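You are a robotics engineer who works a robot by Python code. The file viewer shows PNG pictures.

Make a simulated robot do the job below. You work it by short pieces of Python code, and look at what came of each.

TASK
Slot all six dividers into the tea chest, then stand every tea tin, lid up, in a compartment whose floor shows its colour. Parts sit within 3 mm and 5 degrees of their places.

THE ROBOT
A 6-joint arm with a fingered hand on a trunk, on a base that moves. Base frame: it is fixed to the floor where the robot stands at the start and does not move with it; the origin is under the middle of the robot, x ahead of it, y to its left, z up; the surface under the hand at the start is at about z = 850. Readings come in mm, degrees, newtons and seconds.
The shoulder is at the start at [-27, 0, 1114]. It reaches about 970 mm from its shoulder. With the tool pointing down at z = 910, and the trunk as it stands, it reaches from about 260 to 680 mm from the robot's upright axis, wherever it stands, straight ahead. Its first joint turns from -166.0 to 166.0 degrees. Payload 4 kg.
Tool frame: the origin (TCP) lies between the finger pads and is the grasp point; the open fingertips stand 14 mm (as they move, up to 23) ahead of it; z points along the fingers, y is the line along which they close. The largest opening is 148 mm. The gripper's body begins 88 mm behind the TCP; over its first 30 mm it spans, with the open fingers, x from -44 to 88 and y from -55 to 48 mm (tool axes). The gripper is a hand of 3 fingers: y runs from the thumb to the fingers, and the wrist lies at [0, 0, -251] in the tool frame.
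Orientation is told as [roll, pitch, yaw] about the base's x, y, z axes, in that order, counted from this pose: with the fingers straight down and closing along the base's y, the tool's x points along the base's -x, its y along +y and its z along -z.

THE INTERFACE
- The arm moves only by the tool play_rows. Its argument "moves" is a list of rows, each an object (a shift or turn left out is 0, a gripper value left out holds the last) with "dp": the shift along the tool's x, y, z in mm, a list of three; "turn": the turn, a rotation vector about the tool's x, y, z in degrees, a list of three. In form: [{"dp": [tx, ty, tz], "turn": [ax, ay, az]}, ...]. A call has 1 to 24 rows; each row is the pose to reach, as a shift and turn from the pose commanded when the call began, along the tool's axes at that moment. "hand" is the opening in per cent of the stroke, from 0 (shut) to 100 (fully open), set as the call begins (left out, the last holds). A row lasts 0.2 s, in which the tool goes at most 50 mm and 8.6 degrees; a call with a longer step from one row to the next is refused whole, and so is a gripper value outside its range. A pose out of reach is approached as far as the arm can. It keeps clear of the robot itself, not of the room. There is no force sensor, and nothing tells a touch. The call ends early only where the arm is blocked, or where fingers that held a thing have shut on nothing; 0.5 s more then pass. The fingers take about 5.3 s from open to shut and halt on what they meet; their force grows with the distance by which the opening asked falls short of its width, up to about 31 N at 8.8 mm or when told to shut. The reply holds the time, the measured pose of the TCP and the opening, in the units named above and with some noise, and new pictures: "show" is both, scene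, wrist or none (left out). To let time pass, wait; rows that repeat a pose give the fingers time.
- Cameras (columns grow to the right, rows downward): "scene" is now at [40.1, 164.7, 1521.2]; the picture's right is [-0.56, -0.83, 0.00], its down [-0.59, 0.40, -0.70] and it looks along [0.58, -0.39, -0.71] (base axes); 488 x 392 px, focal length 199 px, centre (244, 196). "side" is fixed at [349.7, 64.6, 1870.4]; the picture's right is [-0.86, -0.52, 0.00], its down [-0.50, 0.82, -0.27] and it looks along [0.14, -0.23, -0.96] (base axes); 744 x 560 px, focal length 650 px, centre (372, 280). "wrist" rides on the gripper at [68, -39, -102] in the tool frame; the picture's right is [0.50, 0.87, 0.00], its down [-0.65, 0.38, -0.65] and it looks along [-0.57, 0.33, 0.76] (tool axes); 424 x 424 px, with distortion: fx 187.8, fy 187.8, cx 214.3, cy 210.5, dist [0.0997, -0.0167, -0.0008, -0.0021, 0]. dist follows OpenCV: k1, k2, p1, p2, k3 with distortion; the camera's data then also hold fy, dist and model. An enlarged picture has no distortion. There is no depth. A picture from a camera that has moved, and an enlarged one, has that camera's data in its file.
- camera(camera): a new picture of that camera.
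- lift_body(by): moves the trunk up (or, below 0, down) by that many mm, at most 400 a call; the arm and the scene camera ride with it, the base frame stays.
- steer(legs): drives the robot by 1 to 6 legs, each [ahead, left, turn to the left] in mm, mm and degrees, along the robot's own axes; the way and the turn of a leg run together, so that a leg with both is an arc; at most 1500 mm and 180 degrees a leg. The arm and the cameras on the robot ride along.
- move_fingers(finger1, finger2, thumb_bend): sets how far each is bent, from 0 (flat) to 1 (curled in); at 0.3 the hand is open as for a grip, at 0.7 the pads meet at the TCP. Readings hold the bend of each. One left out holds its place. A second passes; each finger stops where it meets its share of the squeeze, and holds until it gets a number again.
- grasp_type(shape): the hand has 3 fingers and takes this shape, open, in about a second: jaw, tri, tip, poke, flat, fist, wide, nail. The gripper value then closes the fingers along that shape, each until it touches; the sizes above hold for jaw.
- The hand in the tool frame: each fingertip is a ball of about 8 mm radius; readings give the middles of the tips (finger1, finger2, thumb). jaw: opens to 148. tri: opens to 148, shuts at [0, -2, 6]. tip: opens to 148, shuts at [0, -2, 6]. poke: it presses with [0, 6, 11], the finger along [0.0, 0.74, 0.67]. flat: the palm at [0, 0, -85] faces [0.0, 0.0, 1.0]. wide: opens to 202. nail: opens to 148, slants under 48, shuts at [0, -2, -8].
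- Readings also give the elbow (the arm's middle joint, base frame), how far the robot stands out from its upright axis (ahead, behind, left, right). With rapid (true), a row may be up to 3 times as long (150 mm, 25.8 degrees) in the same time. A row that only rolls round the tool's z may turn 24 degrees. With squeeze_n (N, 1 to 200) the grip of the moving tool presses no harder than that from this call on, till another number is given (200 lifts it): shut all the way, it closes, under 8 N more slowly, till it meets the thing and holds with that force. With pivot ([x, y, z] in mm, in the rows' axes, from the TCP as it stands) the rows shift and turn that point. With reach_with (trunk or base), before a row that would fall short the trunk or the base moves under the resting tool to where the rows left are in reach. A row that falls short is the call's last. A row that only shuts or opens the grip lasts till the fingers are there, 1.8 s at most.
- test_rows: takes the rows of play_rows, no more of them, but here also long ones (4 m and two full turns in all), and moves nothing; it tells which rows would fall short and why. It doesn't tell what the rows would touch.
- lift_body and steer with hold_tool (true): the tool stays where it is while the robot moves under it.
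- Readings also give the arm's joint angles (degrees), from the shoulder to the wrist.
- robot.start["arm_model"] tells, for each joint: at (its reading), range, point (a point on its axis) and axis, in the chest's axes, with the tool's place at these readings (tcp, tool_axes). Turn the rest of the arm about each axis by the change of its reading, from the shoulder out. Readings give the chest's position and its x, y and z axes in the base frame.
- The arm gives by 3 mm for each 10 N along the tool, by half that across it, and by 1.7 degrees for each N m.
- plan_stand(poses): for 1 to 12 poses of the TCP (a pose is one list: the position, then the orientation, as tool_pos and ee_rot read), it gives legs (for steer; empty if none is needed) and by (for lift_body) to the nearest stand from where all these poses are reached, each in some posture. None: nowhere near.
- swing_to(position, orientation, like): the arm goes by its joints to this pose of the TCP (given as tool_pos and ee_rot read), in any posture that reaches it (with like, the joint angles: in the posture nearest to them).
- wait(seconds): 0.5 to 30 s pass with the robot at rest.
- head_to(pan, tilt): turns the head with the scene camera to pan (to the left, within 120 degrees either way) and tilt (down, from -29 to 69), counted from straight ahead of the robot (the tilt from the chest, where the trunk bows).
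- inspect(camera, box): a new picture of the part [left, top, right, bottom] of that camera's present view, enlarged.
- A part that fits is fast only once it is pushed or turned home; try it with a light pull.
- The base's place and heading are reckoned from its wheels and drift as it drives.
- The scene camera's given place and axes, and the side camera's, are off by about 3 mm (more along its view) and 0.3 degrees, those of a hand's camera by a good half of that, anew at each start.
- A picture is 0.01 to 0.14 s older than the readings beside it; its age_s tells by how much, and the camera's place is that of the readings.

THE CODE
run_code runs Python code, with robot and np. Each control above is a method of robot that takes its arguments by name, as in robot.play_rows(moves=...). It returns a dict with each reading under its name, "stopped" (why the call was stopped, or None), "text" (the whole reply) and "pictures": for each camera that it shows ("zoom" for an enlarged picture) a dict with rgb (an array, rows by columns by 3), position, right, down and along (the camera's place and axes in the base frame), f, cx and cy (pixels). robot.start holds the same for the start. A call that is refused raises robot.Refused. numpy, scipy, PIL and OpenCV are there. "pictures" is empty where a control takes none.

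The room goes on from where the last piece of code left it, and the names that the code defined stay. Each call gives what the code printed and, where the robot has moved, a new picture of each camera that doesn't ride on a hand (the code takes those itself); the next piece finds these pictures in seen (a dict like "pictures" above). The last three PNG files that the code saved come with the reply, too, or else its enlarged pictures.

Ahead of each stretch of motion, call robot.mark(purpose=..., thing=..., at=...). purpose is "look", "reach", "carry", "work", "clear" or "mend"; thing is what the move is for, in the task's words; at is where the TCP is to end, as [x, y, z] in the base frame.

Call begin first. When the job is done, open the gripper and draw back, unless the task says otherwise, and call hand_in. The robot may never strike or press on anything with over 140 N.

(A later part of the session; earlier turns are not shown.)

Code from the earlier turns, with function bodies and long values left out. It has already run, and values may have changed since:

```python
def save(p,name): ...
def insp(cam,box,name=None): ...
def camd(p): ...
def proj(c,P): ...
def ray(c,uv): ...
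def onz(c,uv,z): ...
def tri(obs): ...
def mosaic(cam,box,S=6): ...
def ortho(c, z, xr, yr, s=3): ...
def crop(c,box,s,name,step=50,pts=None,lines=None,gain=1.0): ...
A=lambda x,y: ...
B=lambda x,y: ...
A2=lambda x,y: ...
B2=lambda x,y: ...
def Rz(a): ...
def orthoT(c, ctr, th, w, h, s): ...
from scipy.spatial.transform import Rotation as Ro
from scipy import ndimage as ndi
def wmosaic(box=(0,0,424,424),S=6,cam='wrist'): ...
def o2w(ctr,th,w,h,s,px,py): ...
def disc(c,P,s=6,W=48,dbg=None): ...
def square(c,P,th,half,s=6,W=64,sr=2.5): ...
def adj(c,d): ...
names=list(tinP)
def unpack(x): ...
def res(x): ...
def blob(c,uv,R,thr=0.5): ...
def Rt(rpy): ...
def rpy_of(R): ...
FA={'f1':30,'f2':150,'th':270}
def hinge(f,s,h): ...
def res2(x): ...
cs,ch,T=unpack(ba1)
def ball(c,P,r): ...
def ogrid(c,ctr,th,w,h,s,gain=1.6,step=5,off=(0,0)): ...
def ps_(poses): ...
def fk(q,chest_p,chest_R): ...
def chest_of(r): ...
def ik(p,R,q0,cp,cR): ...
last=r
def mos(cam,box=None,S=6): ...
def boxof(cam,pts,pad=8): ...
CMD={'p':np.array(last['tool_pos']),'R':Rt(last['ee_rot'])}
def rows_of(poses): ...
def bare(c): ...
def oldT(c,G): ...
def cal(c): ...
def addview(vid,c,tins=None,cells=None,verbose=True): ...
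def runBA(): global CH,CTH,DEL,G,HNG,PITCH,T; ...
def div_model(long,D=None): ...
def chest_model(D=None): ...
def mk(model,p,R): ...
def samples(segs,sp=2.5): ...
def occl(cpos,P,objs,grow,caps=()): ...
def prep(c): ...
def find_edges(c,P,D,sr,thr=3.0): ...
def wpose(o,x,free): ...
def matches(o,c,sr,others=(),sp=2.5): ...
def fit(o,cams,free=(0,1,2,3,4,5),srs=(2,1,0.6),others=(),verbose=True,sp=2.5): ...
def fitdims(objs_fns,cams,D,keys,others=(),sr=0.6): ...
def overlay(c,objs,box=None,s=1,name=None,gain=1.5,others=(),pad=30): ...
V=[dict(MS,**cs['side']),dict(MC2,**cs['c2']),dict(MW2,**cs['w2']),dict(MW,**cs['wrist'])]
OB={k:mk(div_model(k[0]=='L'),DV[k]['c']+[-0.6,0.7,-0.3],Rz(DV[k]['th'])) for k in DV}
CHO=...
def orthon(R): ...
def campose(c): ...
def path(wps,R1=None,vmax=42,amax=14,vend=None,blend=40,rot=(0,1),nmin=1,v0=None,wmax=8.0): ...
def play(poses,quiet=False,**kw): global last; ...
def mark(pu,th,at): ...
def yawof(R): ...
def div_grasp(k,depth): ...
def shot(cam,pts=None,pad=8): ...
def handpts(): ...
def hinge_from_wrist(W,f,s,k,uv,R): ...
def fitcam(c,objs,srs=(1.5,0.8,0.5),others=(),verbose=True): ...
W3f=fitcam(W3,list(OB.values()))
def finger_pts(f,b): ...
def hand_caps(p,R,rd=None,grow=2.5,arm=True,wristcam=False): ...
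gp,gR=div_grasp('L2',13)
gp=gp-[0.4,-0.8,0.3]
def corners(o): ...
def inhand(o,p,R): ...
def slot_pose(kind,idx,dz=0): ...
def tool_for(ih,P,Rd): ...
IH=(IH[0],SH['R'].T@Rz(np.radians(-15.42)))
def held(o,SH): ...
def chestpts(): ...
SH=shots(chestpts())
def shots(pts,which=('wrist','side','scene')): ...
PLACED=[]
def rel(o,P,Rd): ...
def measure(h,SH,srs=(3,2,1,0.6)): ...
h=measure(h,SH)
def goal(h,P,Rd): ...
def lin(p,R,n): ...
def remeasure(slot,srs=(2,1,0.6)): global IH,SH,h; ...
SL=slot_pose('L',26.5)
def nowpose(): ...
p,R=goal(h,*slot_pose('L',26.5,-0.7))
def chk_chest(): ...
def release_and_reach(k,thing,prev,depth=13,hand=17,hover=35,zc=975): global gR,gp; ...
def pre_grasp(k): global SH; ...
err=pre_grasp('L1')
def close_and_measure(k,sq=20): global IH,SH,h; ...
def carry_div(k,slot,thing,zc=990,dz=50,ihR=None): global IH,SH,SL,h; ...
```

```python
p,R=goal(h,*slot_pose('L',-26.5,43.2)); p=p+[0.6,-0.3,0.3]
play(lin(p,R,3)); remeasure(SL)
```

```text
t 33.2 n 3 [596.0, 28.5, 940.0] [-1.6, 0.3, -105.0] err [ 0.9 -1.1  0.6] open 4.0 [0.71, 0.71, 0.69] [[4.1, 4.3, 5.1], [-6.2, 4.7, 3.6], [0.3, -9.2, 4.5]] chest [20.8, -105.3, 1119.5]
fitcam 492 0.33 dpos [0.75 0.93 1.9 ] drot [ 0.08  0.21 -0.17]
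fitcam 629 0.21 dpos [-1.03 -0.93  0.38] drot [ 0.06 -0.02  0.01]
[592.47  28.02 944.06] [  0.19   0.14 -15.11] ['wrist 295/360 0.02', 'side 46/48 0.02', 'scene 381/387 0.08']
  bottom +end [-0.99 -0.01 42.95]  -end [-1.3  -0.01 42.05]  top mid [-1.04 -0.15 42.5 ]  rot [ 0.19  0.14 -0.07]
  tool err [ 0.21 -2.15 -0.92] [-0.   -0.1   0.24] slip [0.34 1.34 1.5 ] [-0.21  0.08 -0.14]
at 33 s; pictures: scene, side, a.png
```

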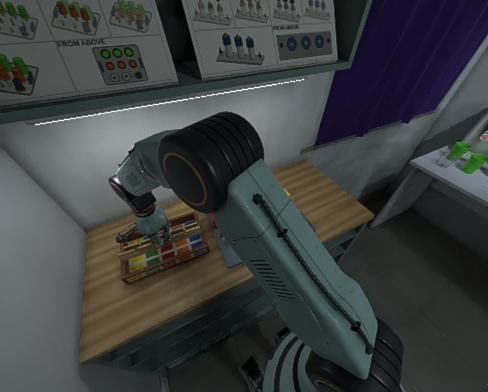

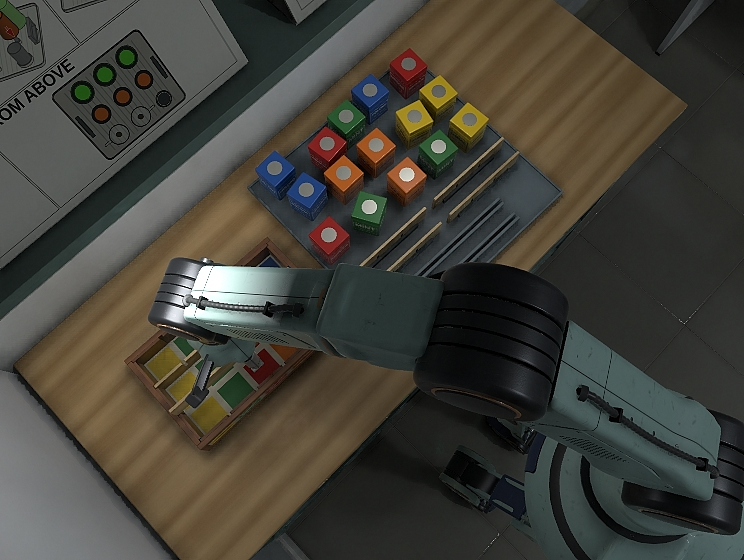

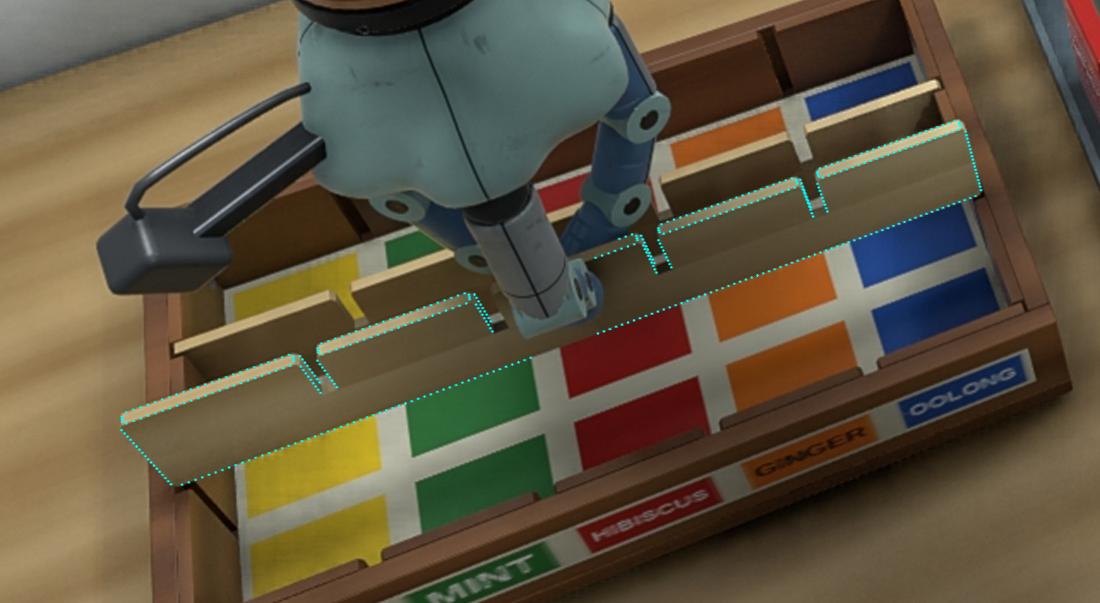

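```python
def enter(slot,dz=35,k=0.7,n=4):
    p,R=goal(h,*slot_pose(*slot,dz)); p[:2]=CMD['p'][:2]+k*(p[:2]-CMD['p'][:2])
    R=Ro.from_rotvec(k*Ro.from_matrix(R@CMD['R'].T).as_rotvec()).as_matrix()@CMD['R']
    z0=CMD['p'][2]; play([(np.array([p[0],p[1],z0+(p[2]-z0)*t]),R) for t in (np.linspace(0,1,n+1)[1:])**1.3]); remeasure(slot_pose(*slot))
def depth_left(slot): return ((h['p']-slot_pose(*slot)[0]))[2]
def seat(slot,dz=-0.7):
    p,R=goal(h,*slot_pose(*slot,dz)); p[:2]=CMD['p'][:2]+0.7*(p[:2]-CMD['p'][:2]); R=Ro.from_rotvec(0.7*Ro.from_matrix(R@CMD['R'].T).as_rotvec()).as_matrix()@CMD['R']
    play(path([p],R,vmax=7,amax=4)); remeasure(slot_pose(*slot)); chk_chest()
def entered(slot):
    P,Rd=slot_pose(*slot); e=h['boxes'][:,1,1].max(); b=np.array([((h['p']+h['R']@np.array([0,s*e,-40]))-P)@Rd for s in(-1,1)])
    return b[:,2].max()<-2.5 and np.abs(b[:,0]).max()<1.0
enter(('L',-26.5))
if entered(('L',-26.5)): seat(('L',-26.5))
```

```text
t 34.2 n 4 [597.4, 29.4, 931.3] [-1.5, 0.4, -104.9] err [ 1.6 -0.1 -0.6] open 4.0 [0.71, 0.71, 0.69] [[4.1, 4.3, 5.1], [-6.2, 4.7, 3.6], [0.3, -9.2, 4.5]] chest [20.9, -105.4, 1119.5]
fitcam 531 0.34 dpos [0.24 0.25 0.55] drot [ 0.13  0.19 -0.09]
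fitcam 621 0.2 dpos [-1.07 -0.86  0.31] drot [ 0.06 -0.02  0.  ]
[593.99  28.22 936.36] [  0.25   0.14 -15.04] ['wrist 283/346 0.02', 'side 43/44 0.04', 'scene 371/381 0.08']
  bottom +end [ 0.28  0.62 35.38]  -end [ 0.27  0.62 34.22]  top mid [ 0.37  0.45 34.8 ]  rot [ 0.25  0.14 -0.  ]
  tool err [ 1.4  -1.26  0.24] [ 0.1  -0.01  0.17] slip [-0.24 -0.67 -1.37] [ 0.12 -0.01  0.09]
t 35.9 n 7 [597.2, 30.3, 897.3] [-1.0, 0.3, -104.9] err [1.7 1.  0.9] open 4.0 [0.71, 0.71, 0.69] [[4.1, 4.3, 5.1], [-6.2, 4.7, 3.6], [0.3, -9.2, 4.5]] chest [20.8, -105.4, 1119.5]
fitcam 423 0.34 dpos [-0.02 -0.91  0.91] drot [-0.03  0.19 -0.05]
fitcam 574 0.21 dpos [-1.66 -1.2  -0.34] drot [ 0.07 -0.08  0.01]
[593.76  28.6  901.38] [  0.05  -0.3  -15.14] ['wrist 245/323 0.02', 'side 21/21 0.01', 'scene 337/345 0.08']
  bottom +end [ 0.48  0.79 -0.05]  -end [ 0.04  0.79 -0.3 ]  top mid [ 0.05  0.75 -0.18]  rot [ 0.05 -0.3  -0.09]
  tool err [1.74 0.85 0.11] [ 0.11 -0.35  0.1 ] slip [ 0.19 -1.5   0.69] [-0.13 -0.02 -0.02]
chest moved [ 0.05 -0.04  0.  ] 0.011 ['side 260/260 0.07']
at 36 s; pictures: scene, side, a.png
```

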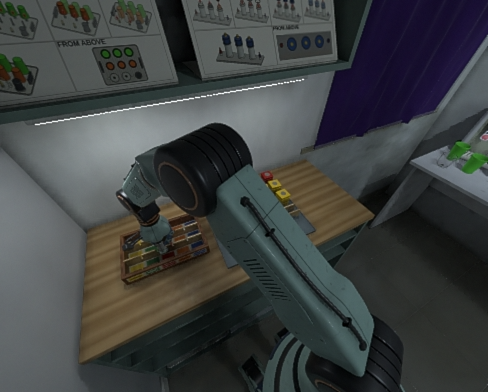

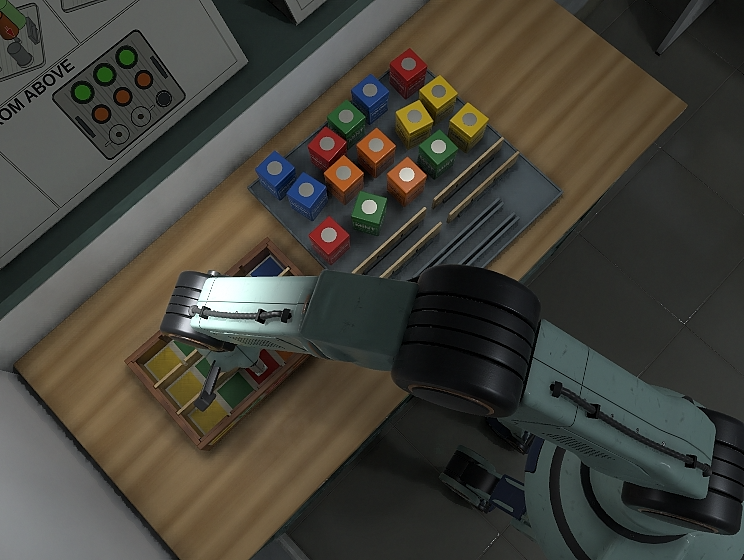

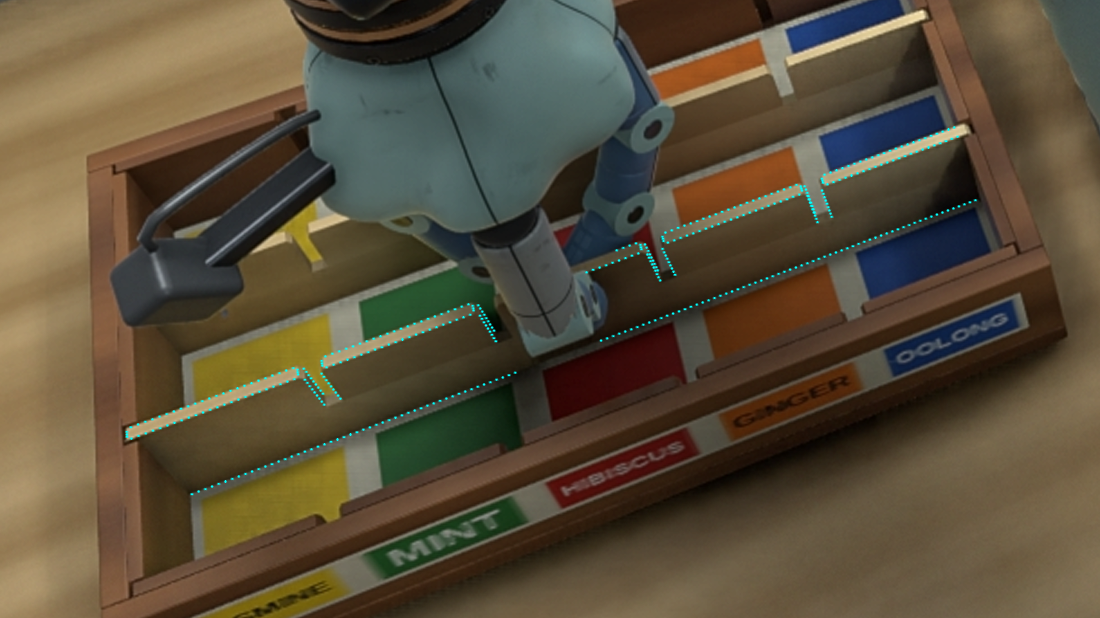

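```python
def hinges_now(W,rd=None):
    rd=rd or last; out={}; p,Rr=campose(W['raw'])
    g=W['rgb'].astype(np.float32)
    for f,s,i in (('th',1,2),('f1',-1,0)):
        P=finger_pts(f,rd['bend'][i]); a=np.radians(FA[f]); et=np.array([-np.sin(a),np.cos(a),0])
        for k in (0,1):
            uv=proj(W,p+Rr@(P[k+1]+s*HNG[k][1]*et))[0]; R=(75,42)[k]; x,y=int(uv[0]),int(uv[1]); q=130
            sub=g[y-q:y+q,x-q:x+q,1]; sg=(30,17)[k]; d=ndi.gaussian_filter(sub,sg*0.7)-ndi.gaussian_filter(sub,sg*1.6); d=d[60:-60,60:-60]
            j=np.unravel_index(d.argmin(),d.shape); out[f,k]=hinge_from_wrist(W,f,s,k,(x-q+60+j[1],y-q+60+j[0]),R)
    return out
print(hinges_now(SH['wrist']),last['fingertips'])
C=SH['scenef']; uv=proj(C,SH['p']+[0,0,10])[0]
tipsw=[SH['p']+SH['R']@np.array(t) for t in last['fingertips']]
crop(C,[uv[0]-100,uv[1]-80,uv[0]+100,uv[1]+50],5.5,'a.png',0,gain=2,pts=tipsw)
W=SH['wrist']; uv=proj(W,SH['p'])[0]
crop(W,[uv[0]-450,uv[1]-250,uv[0]+450,uv[1]+350],1.3,'b.png',0,gain=2,pts=tipsw,lines=[ball(W,t,8) for t in tipsw]);
```

```text
{('th', 0): (array([ 43.42604702, -39.58174772]), np.int64(7288)), ('th', 1): (array([ 21.40804004, -14.12948492]), np.int64(2583)), ('f1', 0): (array([ 39.32973206, -40.0630317 ]), np.int64(6712)), ('f1', 1): (array([ 23.63806227, -11.70205885]), np.int64(2348))} [[4.1, 4.3, 5.1], [-6.2, 4.7, 3.6], [0.3, -9.2, 4.5]]
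at 36 s; pictures: a.png, b.png
```

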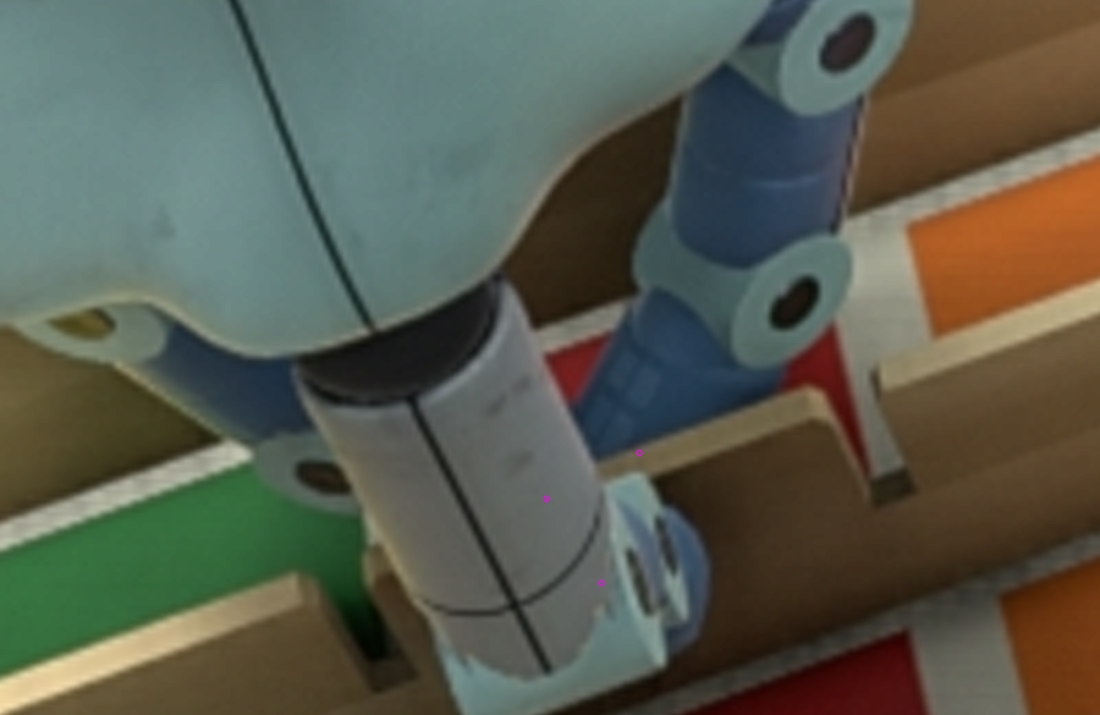

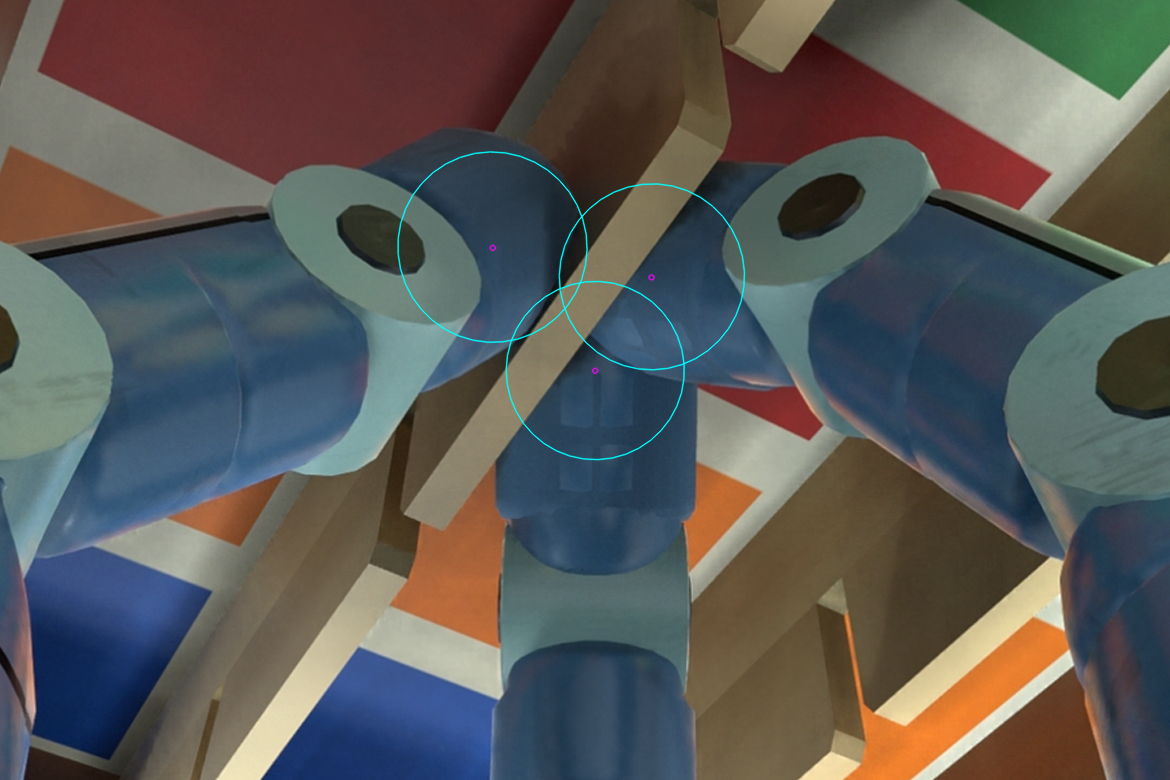

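```python
uv=proj(V[0],T['Y3'])[0]; crop(V[0],[uv[0]-170,uv[1]-130,uv[0]+170,uv[1]+230],2.6,'a.png',50,gain=1.6)
uv=proj(W3f,T['G3'])[0]; crop(W3f,[uv[0]-380,uv[1]-330,uv[0]+150,uv[1]+260],1.8,'b.png',50,gain=2.0)
uv=proj(V[2],T['Y3'])[0]; crop(V[2],[uv[0]-120,uv[1]-190,uv[0]+260,uv[1]+170],2.8,'c.png',50,gain=2.0);
```

```text
at 36 s; pictures: a.png, b.png, c.png
```

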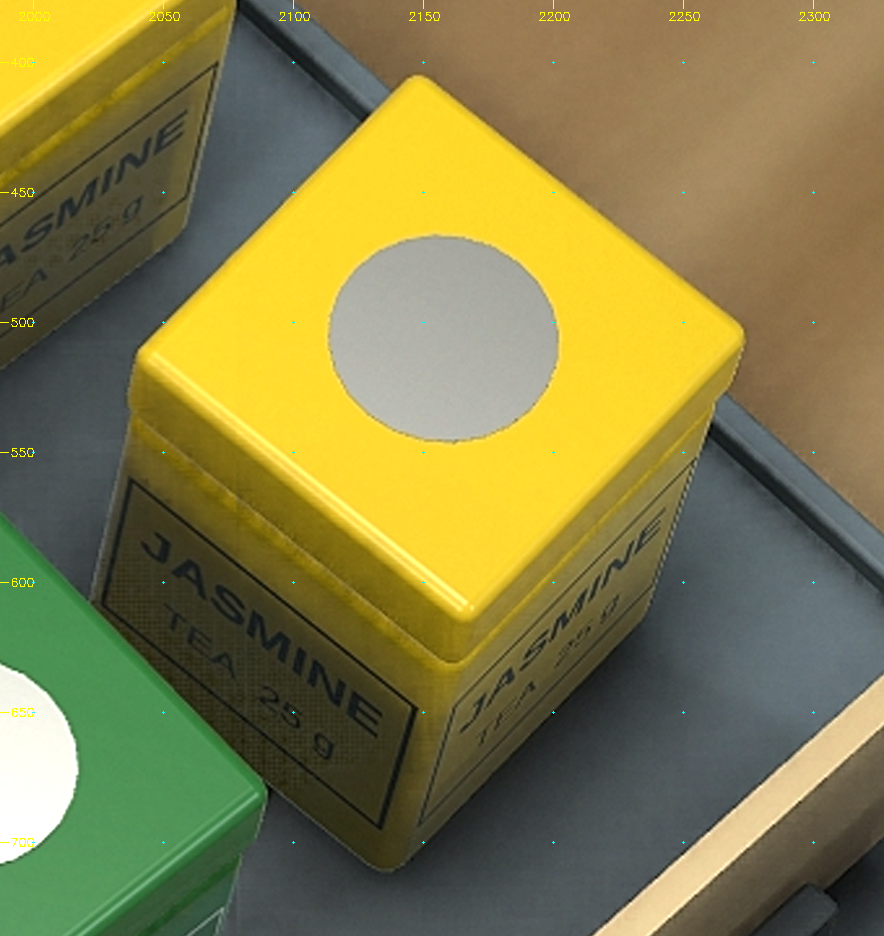

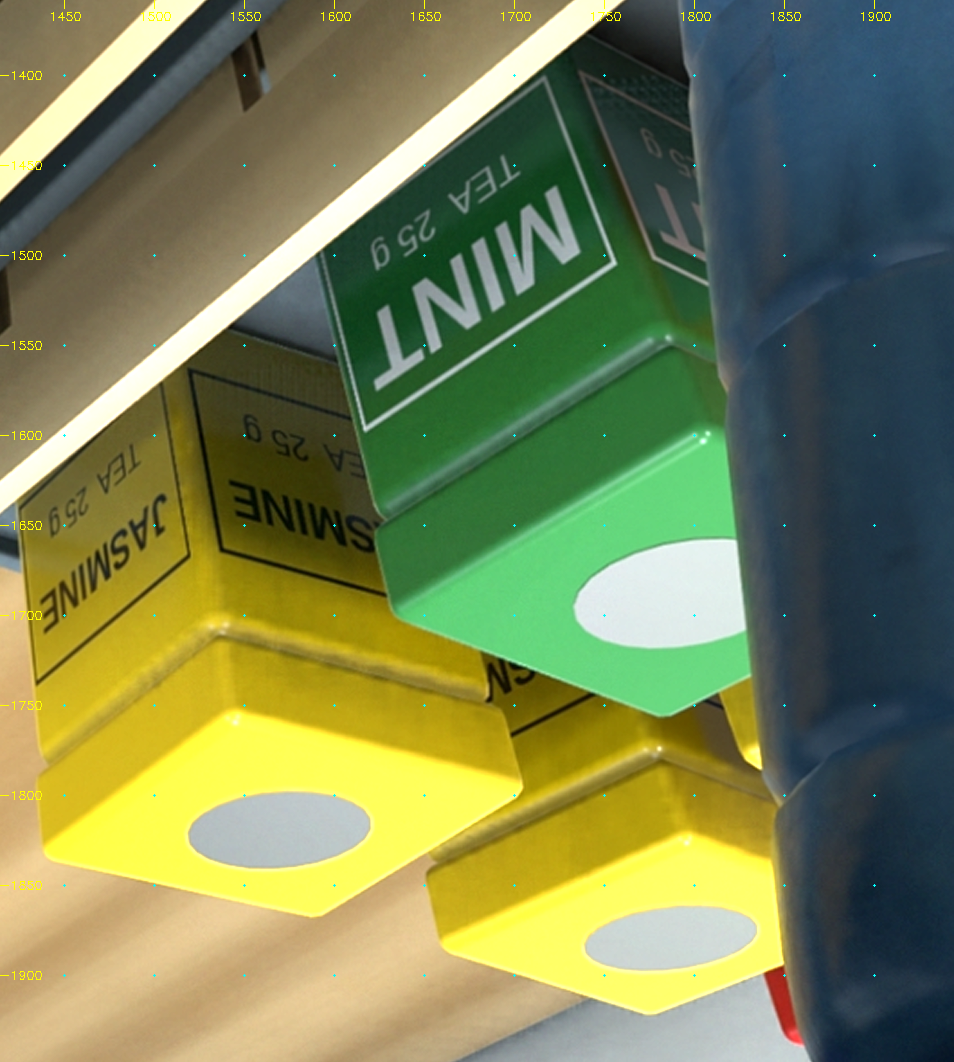

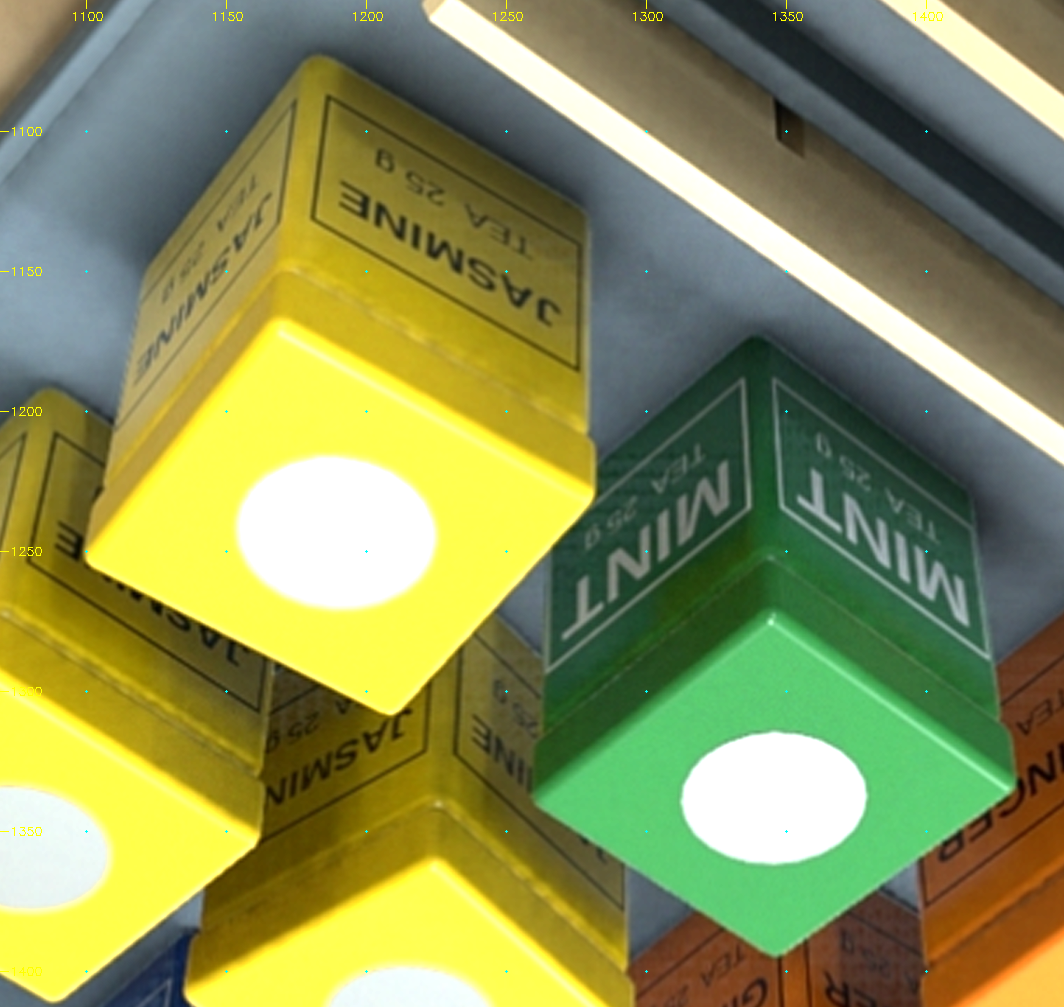

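```python
TD=dict(hl=22.55,hb=21.6,H=61.2,rd=12.0,zl=-0.6,hlid=13.0)
def tin_model(D=None):
    D=D or TD; hl,hb,H,rd,zl=[D[k] for k in('hl','hb','H','rd','zl')]; segs=[];sil=[]
    for i in range(4):
        Rr=Rz(i*np.pi/2); n=Rr@[1,0,0]; m=Rr@[0,1,0]
        segs.append([Rr@[hl,-hl+1.5,zl],Rr@[hl,hl-1.5,zl]]); sil.append([n,[0,0,1]])
        segs.append([Rr@[hb,-hb+1.5,-H],Rr@[hb,hb-1.5,-H]]); sil.append([n,[0,0,-1]])
        segs.append([Rr@[hb,hb,-15],Rr@[hb,hb,-H+1.5]]); sil.append([n,m])
        segs.append([Rr@[hl,hl,-1.5],Rr@[hl,hl,-11.5]]); sil.append([n,m])
    N=24; rr=rd*1.007
    for i in range(N):
        a,b=2*np.pi*i/N,2*np.pi*(i+1)/N; segs.append([[rr*np.cos(a),rr*np.sin(a),0],[rr*np.cos(b),rr*np.sin(b),0]]); sil.append([[0,0,1],[0,0,-1]])
    return np.array(segs,float),np.array([[(-hl,-hl,-13),(hl,hl,zl)],[(-hb,-hb,-H),(hb,hb,-13)]],float),np.array(sil,float)
def mktin(p,R): m=tin_model(); o=mk(m,p,R); o['sil']=m[2]; return o
def matches(o,c,sr,others=(),sp=2.5):
    Pl,Dl,I,Fr=samples(o['segs'],1.5 if 'sil' in o else sp); P=Pl@o['R'].T+o['p']; D=Dl@o['R'].T
    v=~occl(c['pos'],P,[o]+list(others),[-0.05]+[1.2 if 'sil' in q else 0.7 for q in others],c.get('caps',()))
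    v&=(P-c['pos'])@c['R'][2]>20
    if 'sil' in o:
        d=(c['pos']-P)@o['R']; v&=(d*o['sil'][I,0]).sum(1)*(d*o['sil'][I,1]).sum(1)<0
    if v.sum()==0: return None
    e,n,ok,ppm=find_edges(c,P[v],D[v],sr)
    if ok.sum()==0: return None
    return dict(Pl=Pl[v][ok],e=e[ok],n=n[ok],ppm=ppm[ok],I=I[v][ok],Fr=Fr[v][ok],nv=int(v.sum()))
yaw0={'B1':5,'R1':8,'G1':0,'B2':0,'R2':-3,'B3':12,'O1':1,'O2':0,'Y1':-14,'Y2':-3,'R3':1,'G2':29,'O3':0,'G3':-2,'Y3':4}
TN={k:mktin(T[k],Rz(np.radians(yaw0[k]-15.3))) for k in names}
for it in range(3):
    for k in names:
        if it==2: print(k,end=' ')
        TN[k]=fit(TN[k],V,free=(0,1,2,5),others=[TN[j] for j in names if j!=k]+list(OB.values()),srs=(1.5,0.8),verbose=it==2)
    if it==2: break
    d=fitdims([(TN[k],tin_model) for k in names],[V[0],V[2],V[3]],TD,['hl','hb','H','rd','zl'],others=list(TN.values())+list(OB.values()),sr=1.0); print(d); TD.update(d)
    for k in names: TN[k]=mktin(TN[k]['p'],TN[k]['R'])
```

```text
{'hl': 22.59, 'hb': 21.81, 'H': 61.28, 'rd': 11.98, 'zl': -0.78}
{'hl': 22.61, 'hb': 21.87, 'H': 61.32, 'rd': 11.98, 'zl': -0.88}
B1 [ 715.18 -236.8   921.6 ] [  0.     0.   -10.78] ['side 220/220 0.09', 'scene 200/200 0.16', 'wrist 152/154 0.14', 'wrist 169/169 0.16']
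R1 [ 667.02 -316.18  921.67] [ 0.    0.   -7.21] ['side 212/212 0.06', 'scene 184/184 0.19', 'wrist 103/136 0.10', 'wrist 139/140 0.08']
G1 [ 666.8  -373.67  921.61] [  0.     0.   -14.52] ['side 210/210 0.07', 'scene 162/162 0.14', 'wrist 55/152 0.24', 'wrist 187/202 0.12']
B2 [ 658.44 -434.86  921.69] [  0.    0.  -16.3] ['side 217/217 0.08', 'scene 186/188 0.10', 'wrist 207/207 0.12', 'wrist 192/197 0.11']
R2 [ 629.15 -510.36  921.56] [  0.     0.   -18.48] ['side 243/243 0.07', 'scene 185/185 0.21', 'wrist 204/204 0.13', 'wrist 31/158 0.22']
B3 [ 652.39 -231.59  921.64] [ 0.    0.   -3.11] ['side 242/252 0.05', 'scene 219/219 0.10', 'wrist 166/166 0.11', 'wrist 168/168 0.07']
O1 [ 617.4  -286.46  921.71] [  0.     0.   -13.33] ['side 235/236 0.05', 'scene 202/204 0.15', 'wrist 179/179 0.05', 'wrist 188/188 0.04']
O2 [ 598.55 -354.81  921.67] [  0.     0.   -15.53] ['side 252/252 0.06', 'scene 211/211 0.13', 'wrist 179/179 0.05', 'wrist 207/207 0.06']
Y1 [ 571.77 -431.42  921.64] [  0.     0.   -29.06] ['side 229/229 0.07', 'scene 203/203 0.11', 'wrist 158/158 0.03', 'wrist 205/205 0.09']
Y2 [ 560.8  -491.46  921.66] [  0.     0.   -19.61] ['side 204/204 0.03', 'scene 157/157 0.04', 'wrist 213/213 0.09', 'wrist 168/170 0.09']
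R3 [ 581.73 -186.41  921.81] [  0.     0.   -13.73] ['side 250/251 0.06', 'scene 251/251 0.16', 'wrist 202/202 0.09', 'wrist 117/222 0.21']
G2 [ 552.53 -258.13  921.71] [ 0.   0.  14.3] ['side 240/249 0.09', 'scene 238/245 0.08', 'wrist 217/218 0.08', 'wrist 237/240 0.09']
O3 [ 530.2  -335.98  921.72] [  0.     0.   -16.45] ['side 252/252 0.08', 'scene 252/252 0.13', 'wrist 220/220 0.06', 'wrist 252/252 0.06']
G3 [ 511.37 -404.35  921.77] [  0.    0.  -18.3] ['side 231/252 0.06', 'scene 225/247 0.10', 'wrist 232/236 0.05', 'wrist 225/252 0.14']
Y3 [ 492.47 -472.68  921.7 ] [  0.     0.   -11.52] ['side 227/227 0.08', 'scene 233/233 0.11', 'wrist 252/252 0.08', 'wrist 243/253 0.09']
at 36 s; pictures: none, as the robot has not moved
```

```python
def boxdist(o,P):
    Q=(P-o['p'])@o['R']; d=np.full(len(P),1e9)
    for lo,hi in o['boxes']:
        if 'sil' in o: lo=lo-0.5;hi=hi+0.5
        e=np.maximum(lo-Q,Q-hi); d=np.minimum(d,np.linalg.norm(np.maximum(e,0),axis=1)+np.minimum(e.max(1),0))
    return d
def fing_spheres(bs):
    P=[];Rr=[];F=[]
    for f,b in zip(('f1','f2','th'),bs):
        Q=finger_pts(f,b)
        for i,(r0,r1) in enumerate(((11,10.5),(10.5,9),(9,8))):
            for t in np.linspace(0,1,9): P.append(Q[i]+t*(Q[i+1]-Q[i]));Rr.append(r0+t*(r1-r0));F.append(f)
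    return np.array(P),np.array(Rr),F
def clear(p,R,bs,objs):
    P,Rr,F=fing_spheres(bs); P=P@R.T+p; out=[]
    for k,o in objs.items():
        d=boxdist(o,P)-Rr; out.append((round(float(d.min()),1),k,F[d.argmin()]))
    return sorted(out)[:3]
PLACED.append(h); del OB['L1']
ob=dict(OB)
for k in ('S2','S1','S4','S3'):
    del ob[k]; print(k,clear(*div_grasp(k,9.5),[0.63]*3,{**ob,**TN}))
def reach_div(k,thing,depth=9.5,zc=975,**kw):
    global gp,gR
    gp,gR=div_grasp(k,depth); gp=gp-np.array([0.4,-0.5,0.4]); mark('reach',thing,gp); p0=CMD['p'].copy()
    play(path([[p0[0],p0[1],zc],[gp[0],gp[1],zc],gp],gR,blend=[(45,60),(60,45)],rot=(0.12,0.8),vmax=42,amax=11,vend=(25,9)),**kw)
mark('clear','long divider',CMD['p']+[0,0,50]); play([(CMD['p'],CMD['R'])],hand=17)
reach_div('S2','short divider')
err=pre_grasp('S2')
def chest_state():
    global CHO
    s=shots(chestpts(),('side','scene')); c=fit(CHO,[s['side']],free=(0,1,5),others=PLACED,srs=(1.5,0.6),verbose=False)
    print('chest moved',((c['p']-CHO['p'])@CHO['R']).round(2),round(yawof(c['R'])-yawof(CHO['R']),3),c['info']); CHO=c
    sc=fitcam(s['scene'],[CHO],others=PLACED,verbose=False)
    for i,o in enumerate(PLACED):
        PLACED[i]=fit(o,[s['side'],sc],others=[CHO]+[q for q in PLACED if q is not o],srs=(2,1,0.6),verbose=False); o=PLACED[i]
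        print('  ',i,((o['p']-CHO['p'])@CHO['R']).round(2),Ro.from_matrix(CHO['R'].T@o['R']).as_euler('xyz',degrees=True).round(2),o['info'])
    return s
s_=chest_state()
```

```text
S2 [(4.6, 'S1', 'f2'), (38.0, 'O3', 'f2'), (38.5, 'G2', 'f2')]
S1 [(8.2, 'G2', 'f2'), (8.2, 'R3', 'f1'), (18.0, 'O3', 'f2')]
S4 [(4.7, 'S3', 'f2'), (30.3, 'Y3', 'f2'), (32.2, 'G3', 'f1')]
S3 [(-3.7, 'Y3', 'f2'), (-1.9, 'G3', 'f1'), (18.7, 'O3', 'f1')]
t 37.1 n 1 [597.1, 30.4, 897.3] [-1.0, 0.3, -104.9] err [1.6 1.1 0.9] open 25.8 [0.64, 0.64, 0.63] [[18.3, 10.0, 5.3], [-16.1, 10.1, 5.9], [0.1, -21.0, 5.7]] chest [20.8, -105.4, 1119.5]
t 40.8 n 16 [469.6, -226.5, 897.3] [-0.2, -0.2, -105.3] err [-0.6 -0.7 -0.5] open 25.8 [0.63, 0.64, 0.63] [[18.3, 10.0, 5.3], [-17.7, 9.8, 6.5], [0.1, -21.0, 5.7]] chest [20.7, -105.4, 1119.5]
fitcam 630 0.33 dpos [ 1.33 -0.12  0.41] drot [-0.01  0.14 -0.12]
true err [ 0.51 -1.35  0.71] [-0.24  0.37  0.07]
chest moved [ 0.04 -0.    0.  ] -0.004 ['side 1036/1036 0.05']
   0 [26.91  0.31 40.09] [ 0.01 -0.1   0.  ] ['side 393/398 0.03', 'scene 388/391 0.11']
   1 [-26.6    0.75  40.  ] [ 0.01 -0.01  0.01] ['side 395/398 0.02', 'scene 382/391 0.10']
at 41 s; pictures: scene, side, a.png
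```

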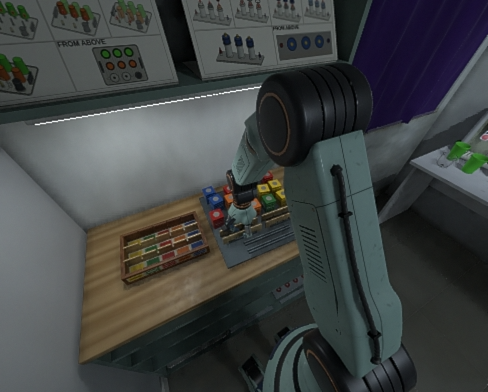

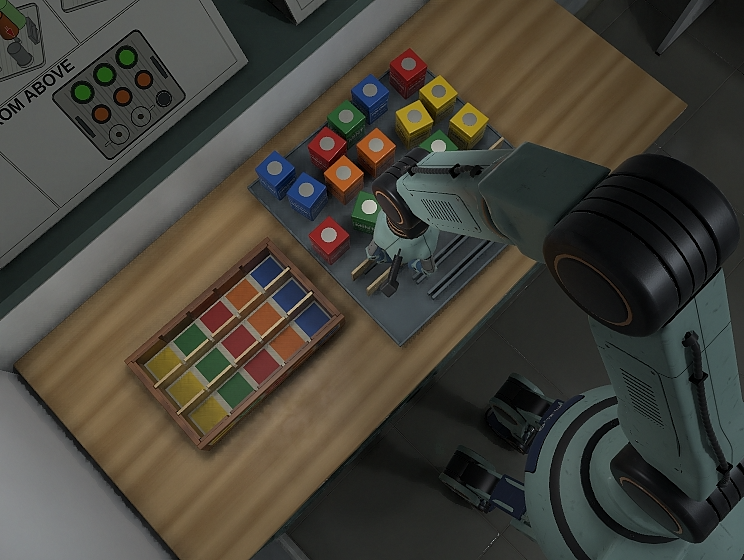

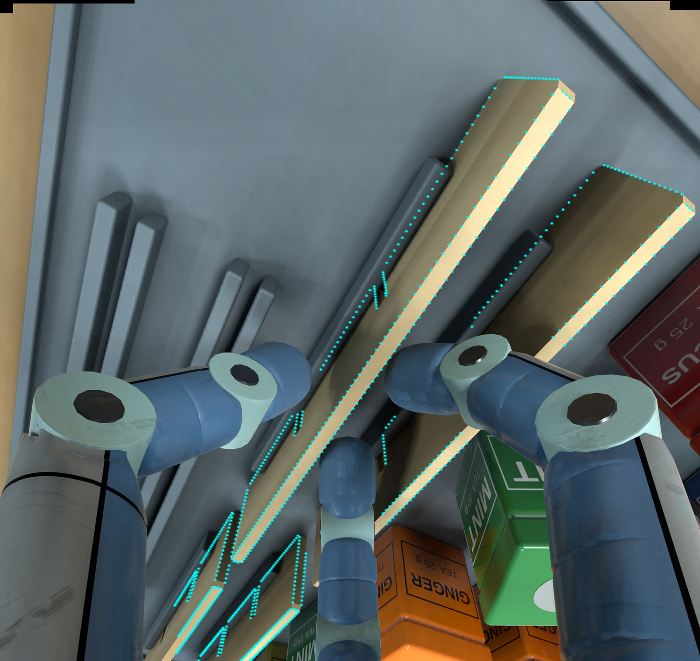

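```python
def nomR(): return CMD['R'].T@Rz(np.radians(-15.43+0.3))@Ro.from_rotvec([0,-1.5,0],degrees=True).as_matrix()
close_and_measure('S2')
carry_div('S2',('S',79.7),'short divider',ihR=nomR(),zc=985)
overlay(SH['wristf'],[h]+PLACED,s=900,name='b.png',others=[CHO]);
```

```text
t 42.7 n 1 [469.6, -226.4, 897.3] [-0.2, -0.2, -105.3] err [-0.6 -0.6 -0.5] open 6.8 [0.71, 0.71, 0.68] [[4.0, 3.9, 3.7], [-6.5, 3.8, 3.1], [0.0, -10.1, 4.9]] chest [20.8, -105.4, 1119.5]
[ 465.46 -226.35  903.14] [  1.98  -4.57 -14.88] ['wrist 166/195 0.05']
in hand [-0.54 -4.33 -5.1 ]
[640.4 102.2 946.3] [ -1.5  -0.  -15.3]
t 47.4 n 21 [642.2, 101.4, 945.3] [-1.2, 0.1, -15.3] err [ 1.8 -0.8 -1. ] open 6.4 [0.71, 0.71, 0.68] [[4.0, 3.9, 3.7], [-5.6, 3.8, 4.0], [0.0, -10.1, 4.9]] chest [20.8, -105.4, 1119.5]
fitcam 482 0.35 dpos [-0.56 -2.    1.15] drot [-0.09  0.03 -0.17]
fitcam 448 0.21 dpos [-1.36 -1.25 -0.61] drot [ 0.08 -0.08  0.03]
[640.37  97.57 949.38] [ 0.45 -0.47 73.97] ['wrist 181/194 0.02', 'scene 122/133 0.17']
  bottom +end [ 1.47 -0.33 48.46]  -end [-1.29 -0.3  47.18]  top mid [-0.24 -0.63 47.82]  rot [ 0.45 -0.48 -0.98]
  tool err [ 1.47  0.93 -1.02] [ 0.37 -0.    0.15] slip [-1.49  0.57 -1.14] [-1.95  3.09 -1.23]
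at 47 s; pictures: scene, side, a.png, b.png
```

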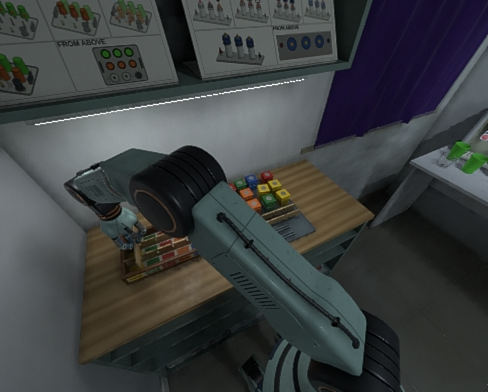

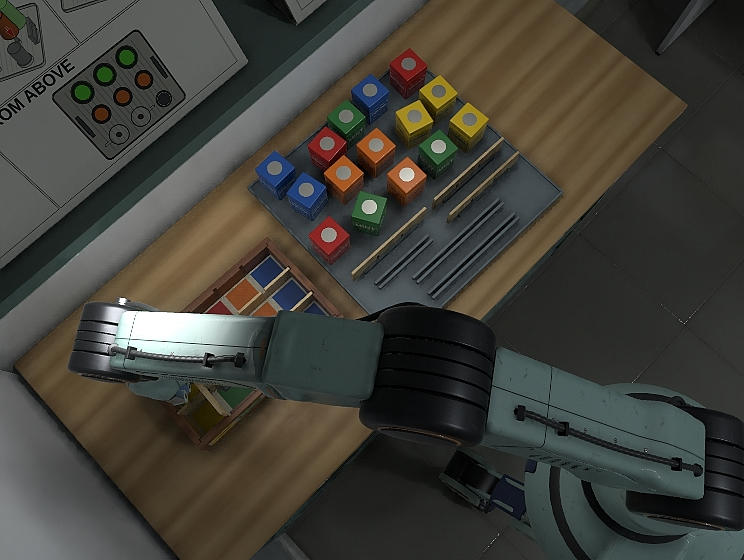

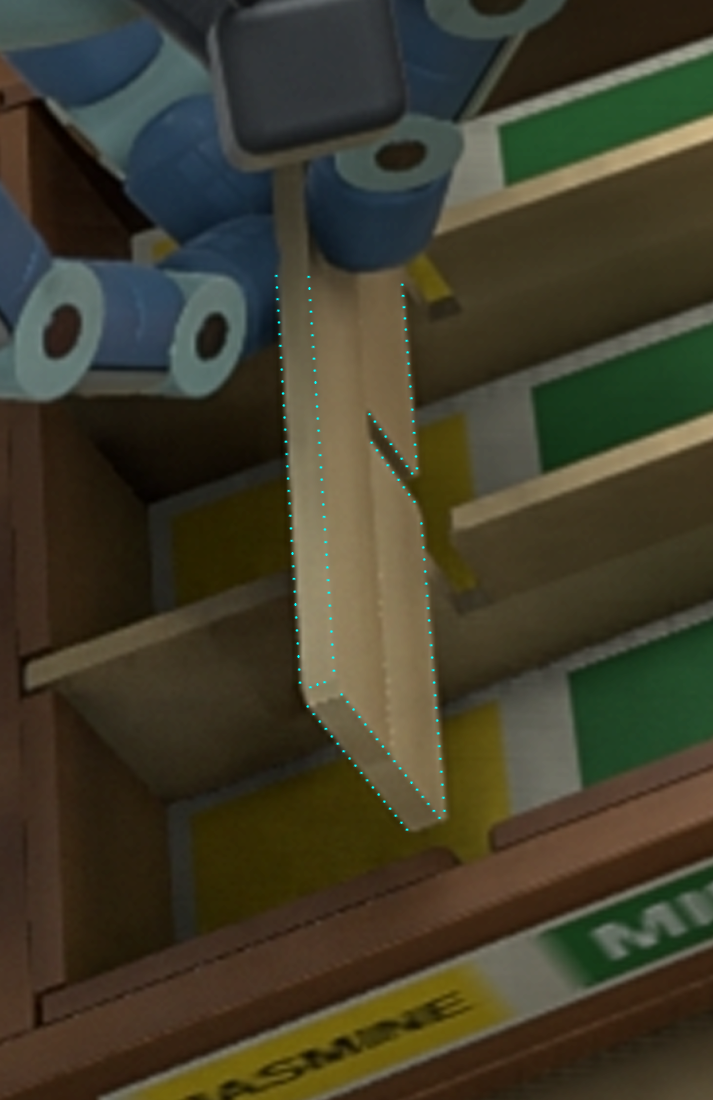

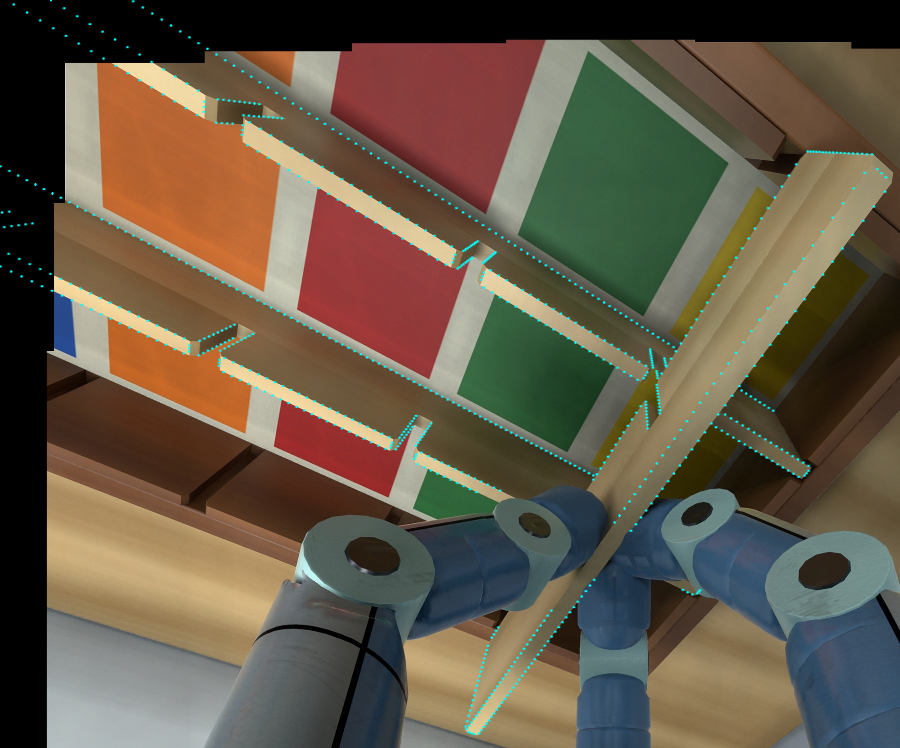

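```python
def enderr(slot):
    P,Rd=slot_pose(*slot); e=h['boxes'][:,1,1].max(); return np.array([((h['p']+h['R']@np.array([0,s*e,-40]))-P)@Rd-[0,s*e,0] for s in(-1,1)])
def align(slot,dz=42.8):
    p,R=goal(h,*slot_pose(*slot,dz)); p[:2]=CMD['p'][:2]+0.85*(p[:2]-CMD['p'][:2]); play(lin(p,R,3)); remeasure(slot_pose(*slot))
slot=('S',79.7)
align(slot)
if np.abs(enderr(slot)[:,:2]).max()<1.5: enter(slot)
print(entered(slot),inhand(h,SH['p'],SH['R'])[0])
```

```text
t 48.3 n 3 [640.7, 101.6, 940.8] [-1.8, -0.4, -14.5] err [ 0.8 -0.9 -0.5] open 6.4 [0.71, 0.71, 0.68] [[4.0, 3.9, 3.7], [-5.6, 3.8, 4.0], [0.0, -10.1, 4.9]] chest [20.8, -105.5, 1119.5]
fitcam 464 0.35 dpos [ 0.12 -0.96  0.65] drot [-0.09  0.02 -0.02]
fitcam 412 0.21 dpos [-1.32 -1.07 -0.58] drot [ 0.07 -0.08  0.02]
[639.99  98.38 944.52] [-0.04  0.14 74.77] ['wrist 172/189 0.02', 'scene 127/131 0.20']
  bottom +end [ 0.6  -0.07 42.91]  -end [ 0.09 -0.07 43.02]  top mid [ 0.44 -0.04 42.96]  rot [-0.04  0.14 -0.18]
  tool err [ 0.96  0.16 -0.32] [ 0.25  0.04 -0.16] slip [ 1.35 -0.25 -0.55] [-0.04  0.01  0.13]
t 49.4 n 4 [640.6, 102.2, 932.8] [-1.8, -0.4, -14.5] err [ 0.8  0.  -0.5] open 6.4 [0.71, 0.71, 0.68] [[4.0, 3.9, 3.7], [-5.6, 3.8, 4.0], [0.0, -10.1, 4.9]] chest [21.0, -105.4, 1119.5]
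fitcam 396 0.39 dpos [-0.15 -0.14  1.37] drot [-0.05  0.01 -0.1 ]
fitcam 380 0.2 dpos [-1.53 -1.11 -0.64] drot [ 0.06 -0.09  0.03]
[639.32  98.3  936.53] [ 0.18  0.2  74.76] ['wrist 161/182 0.02', 'scene 109/118 0.08']
  bottom +end [ 0.32  0.7  35.23]  -end [-0.22  0.7  34.72]  top mid [ 0.19  0.57 34.97]  rot [ 0.18  0.2  -0.19]
  tool err [ 0.55 -0.44 -1.11] [ 0.1  -0.01 -0.2 ] slip [0.73 0.34 0.75] [ 0.28  0.03 -0.09]
True [ 0.08708925 -3.72844405 -4.20282311]
at 49 s; pictures: scene, side, a.png
```

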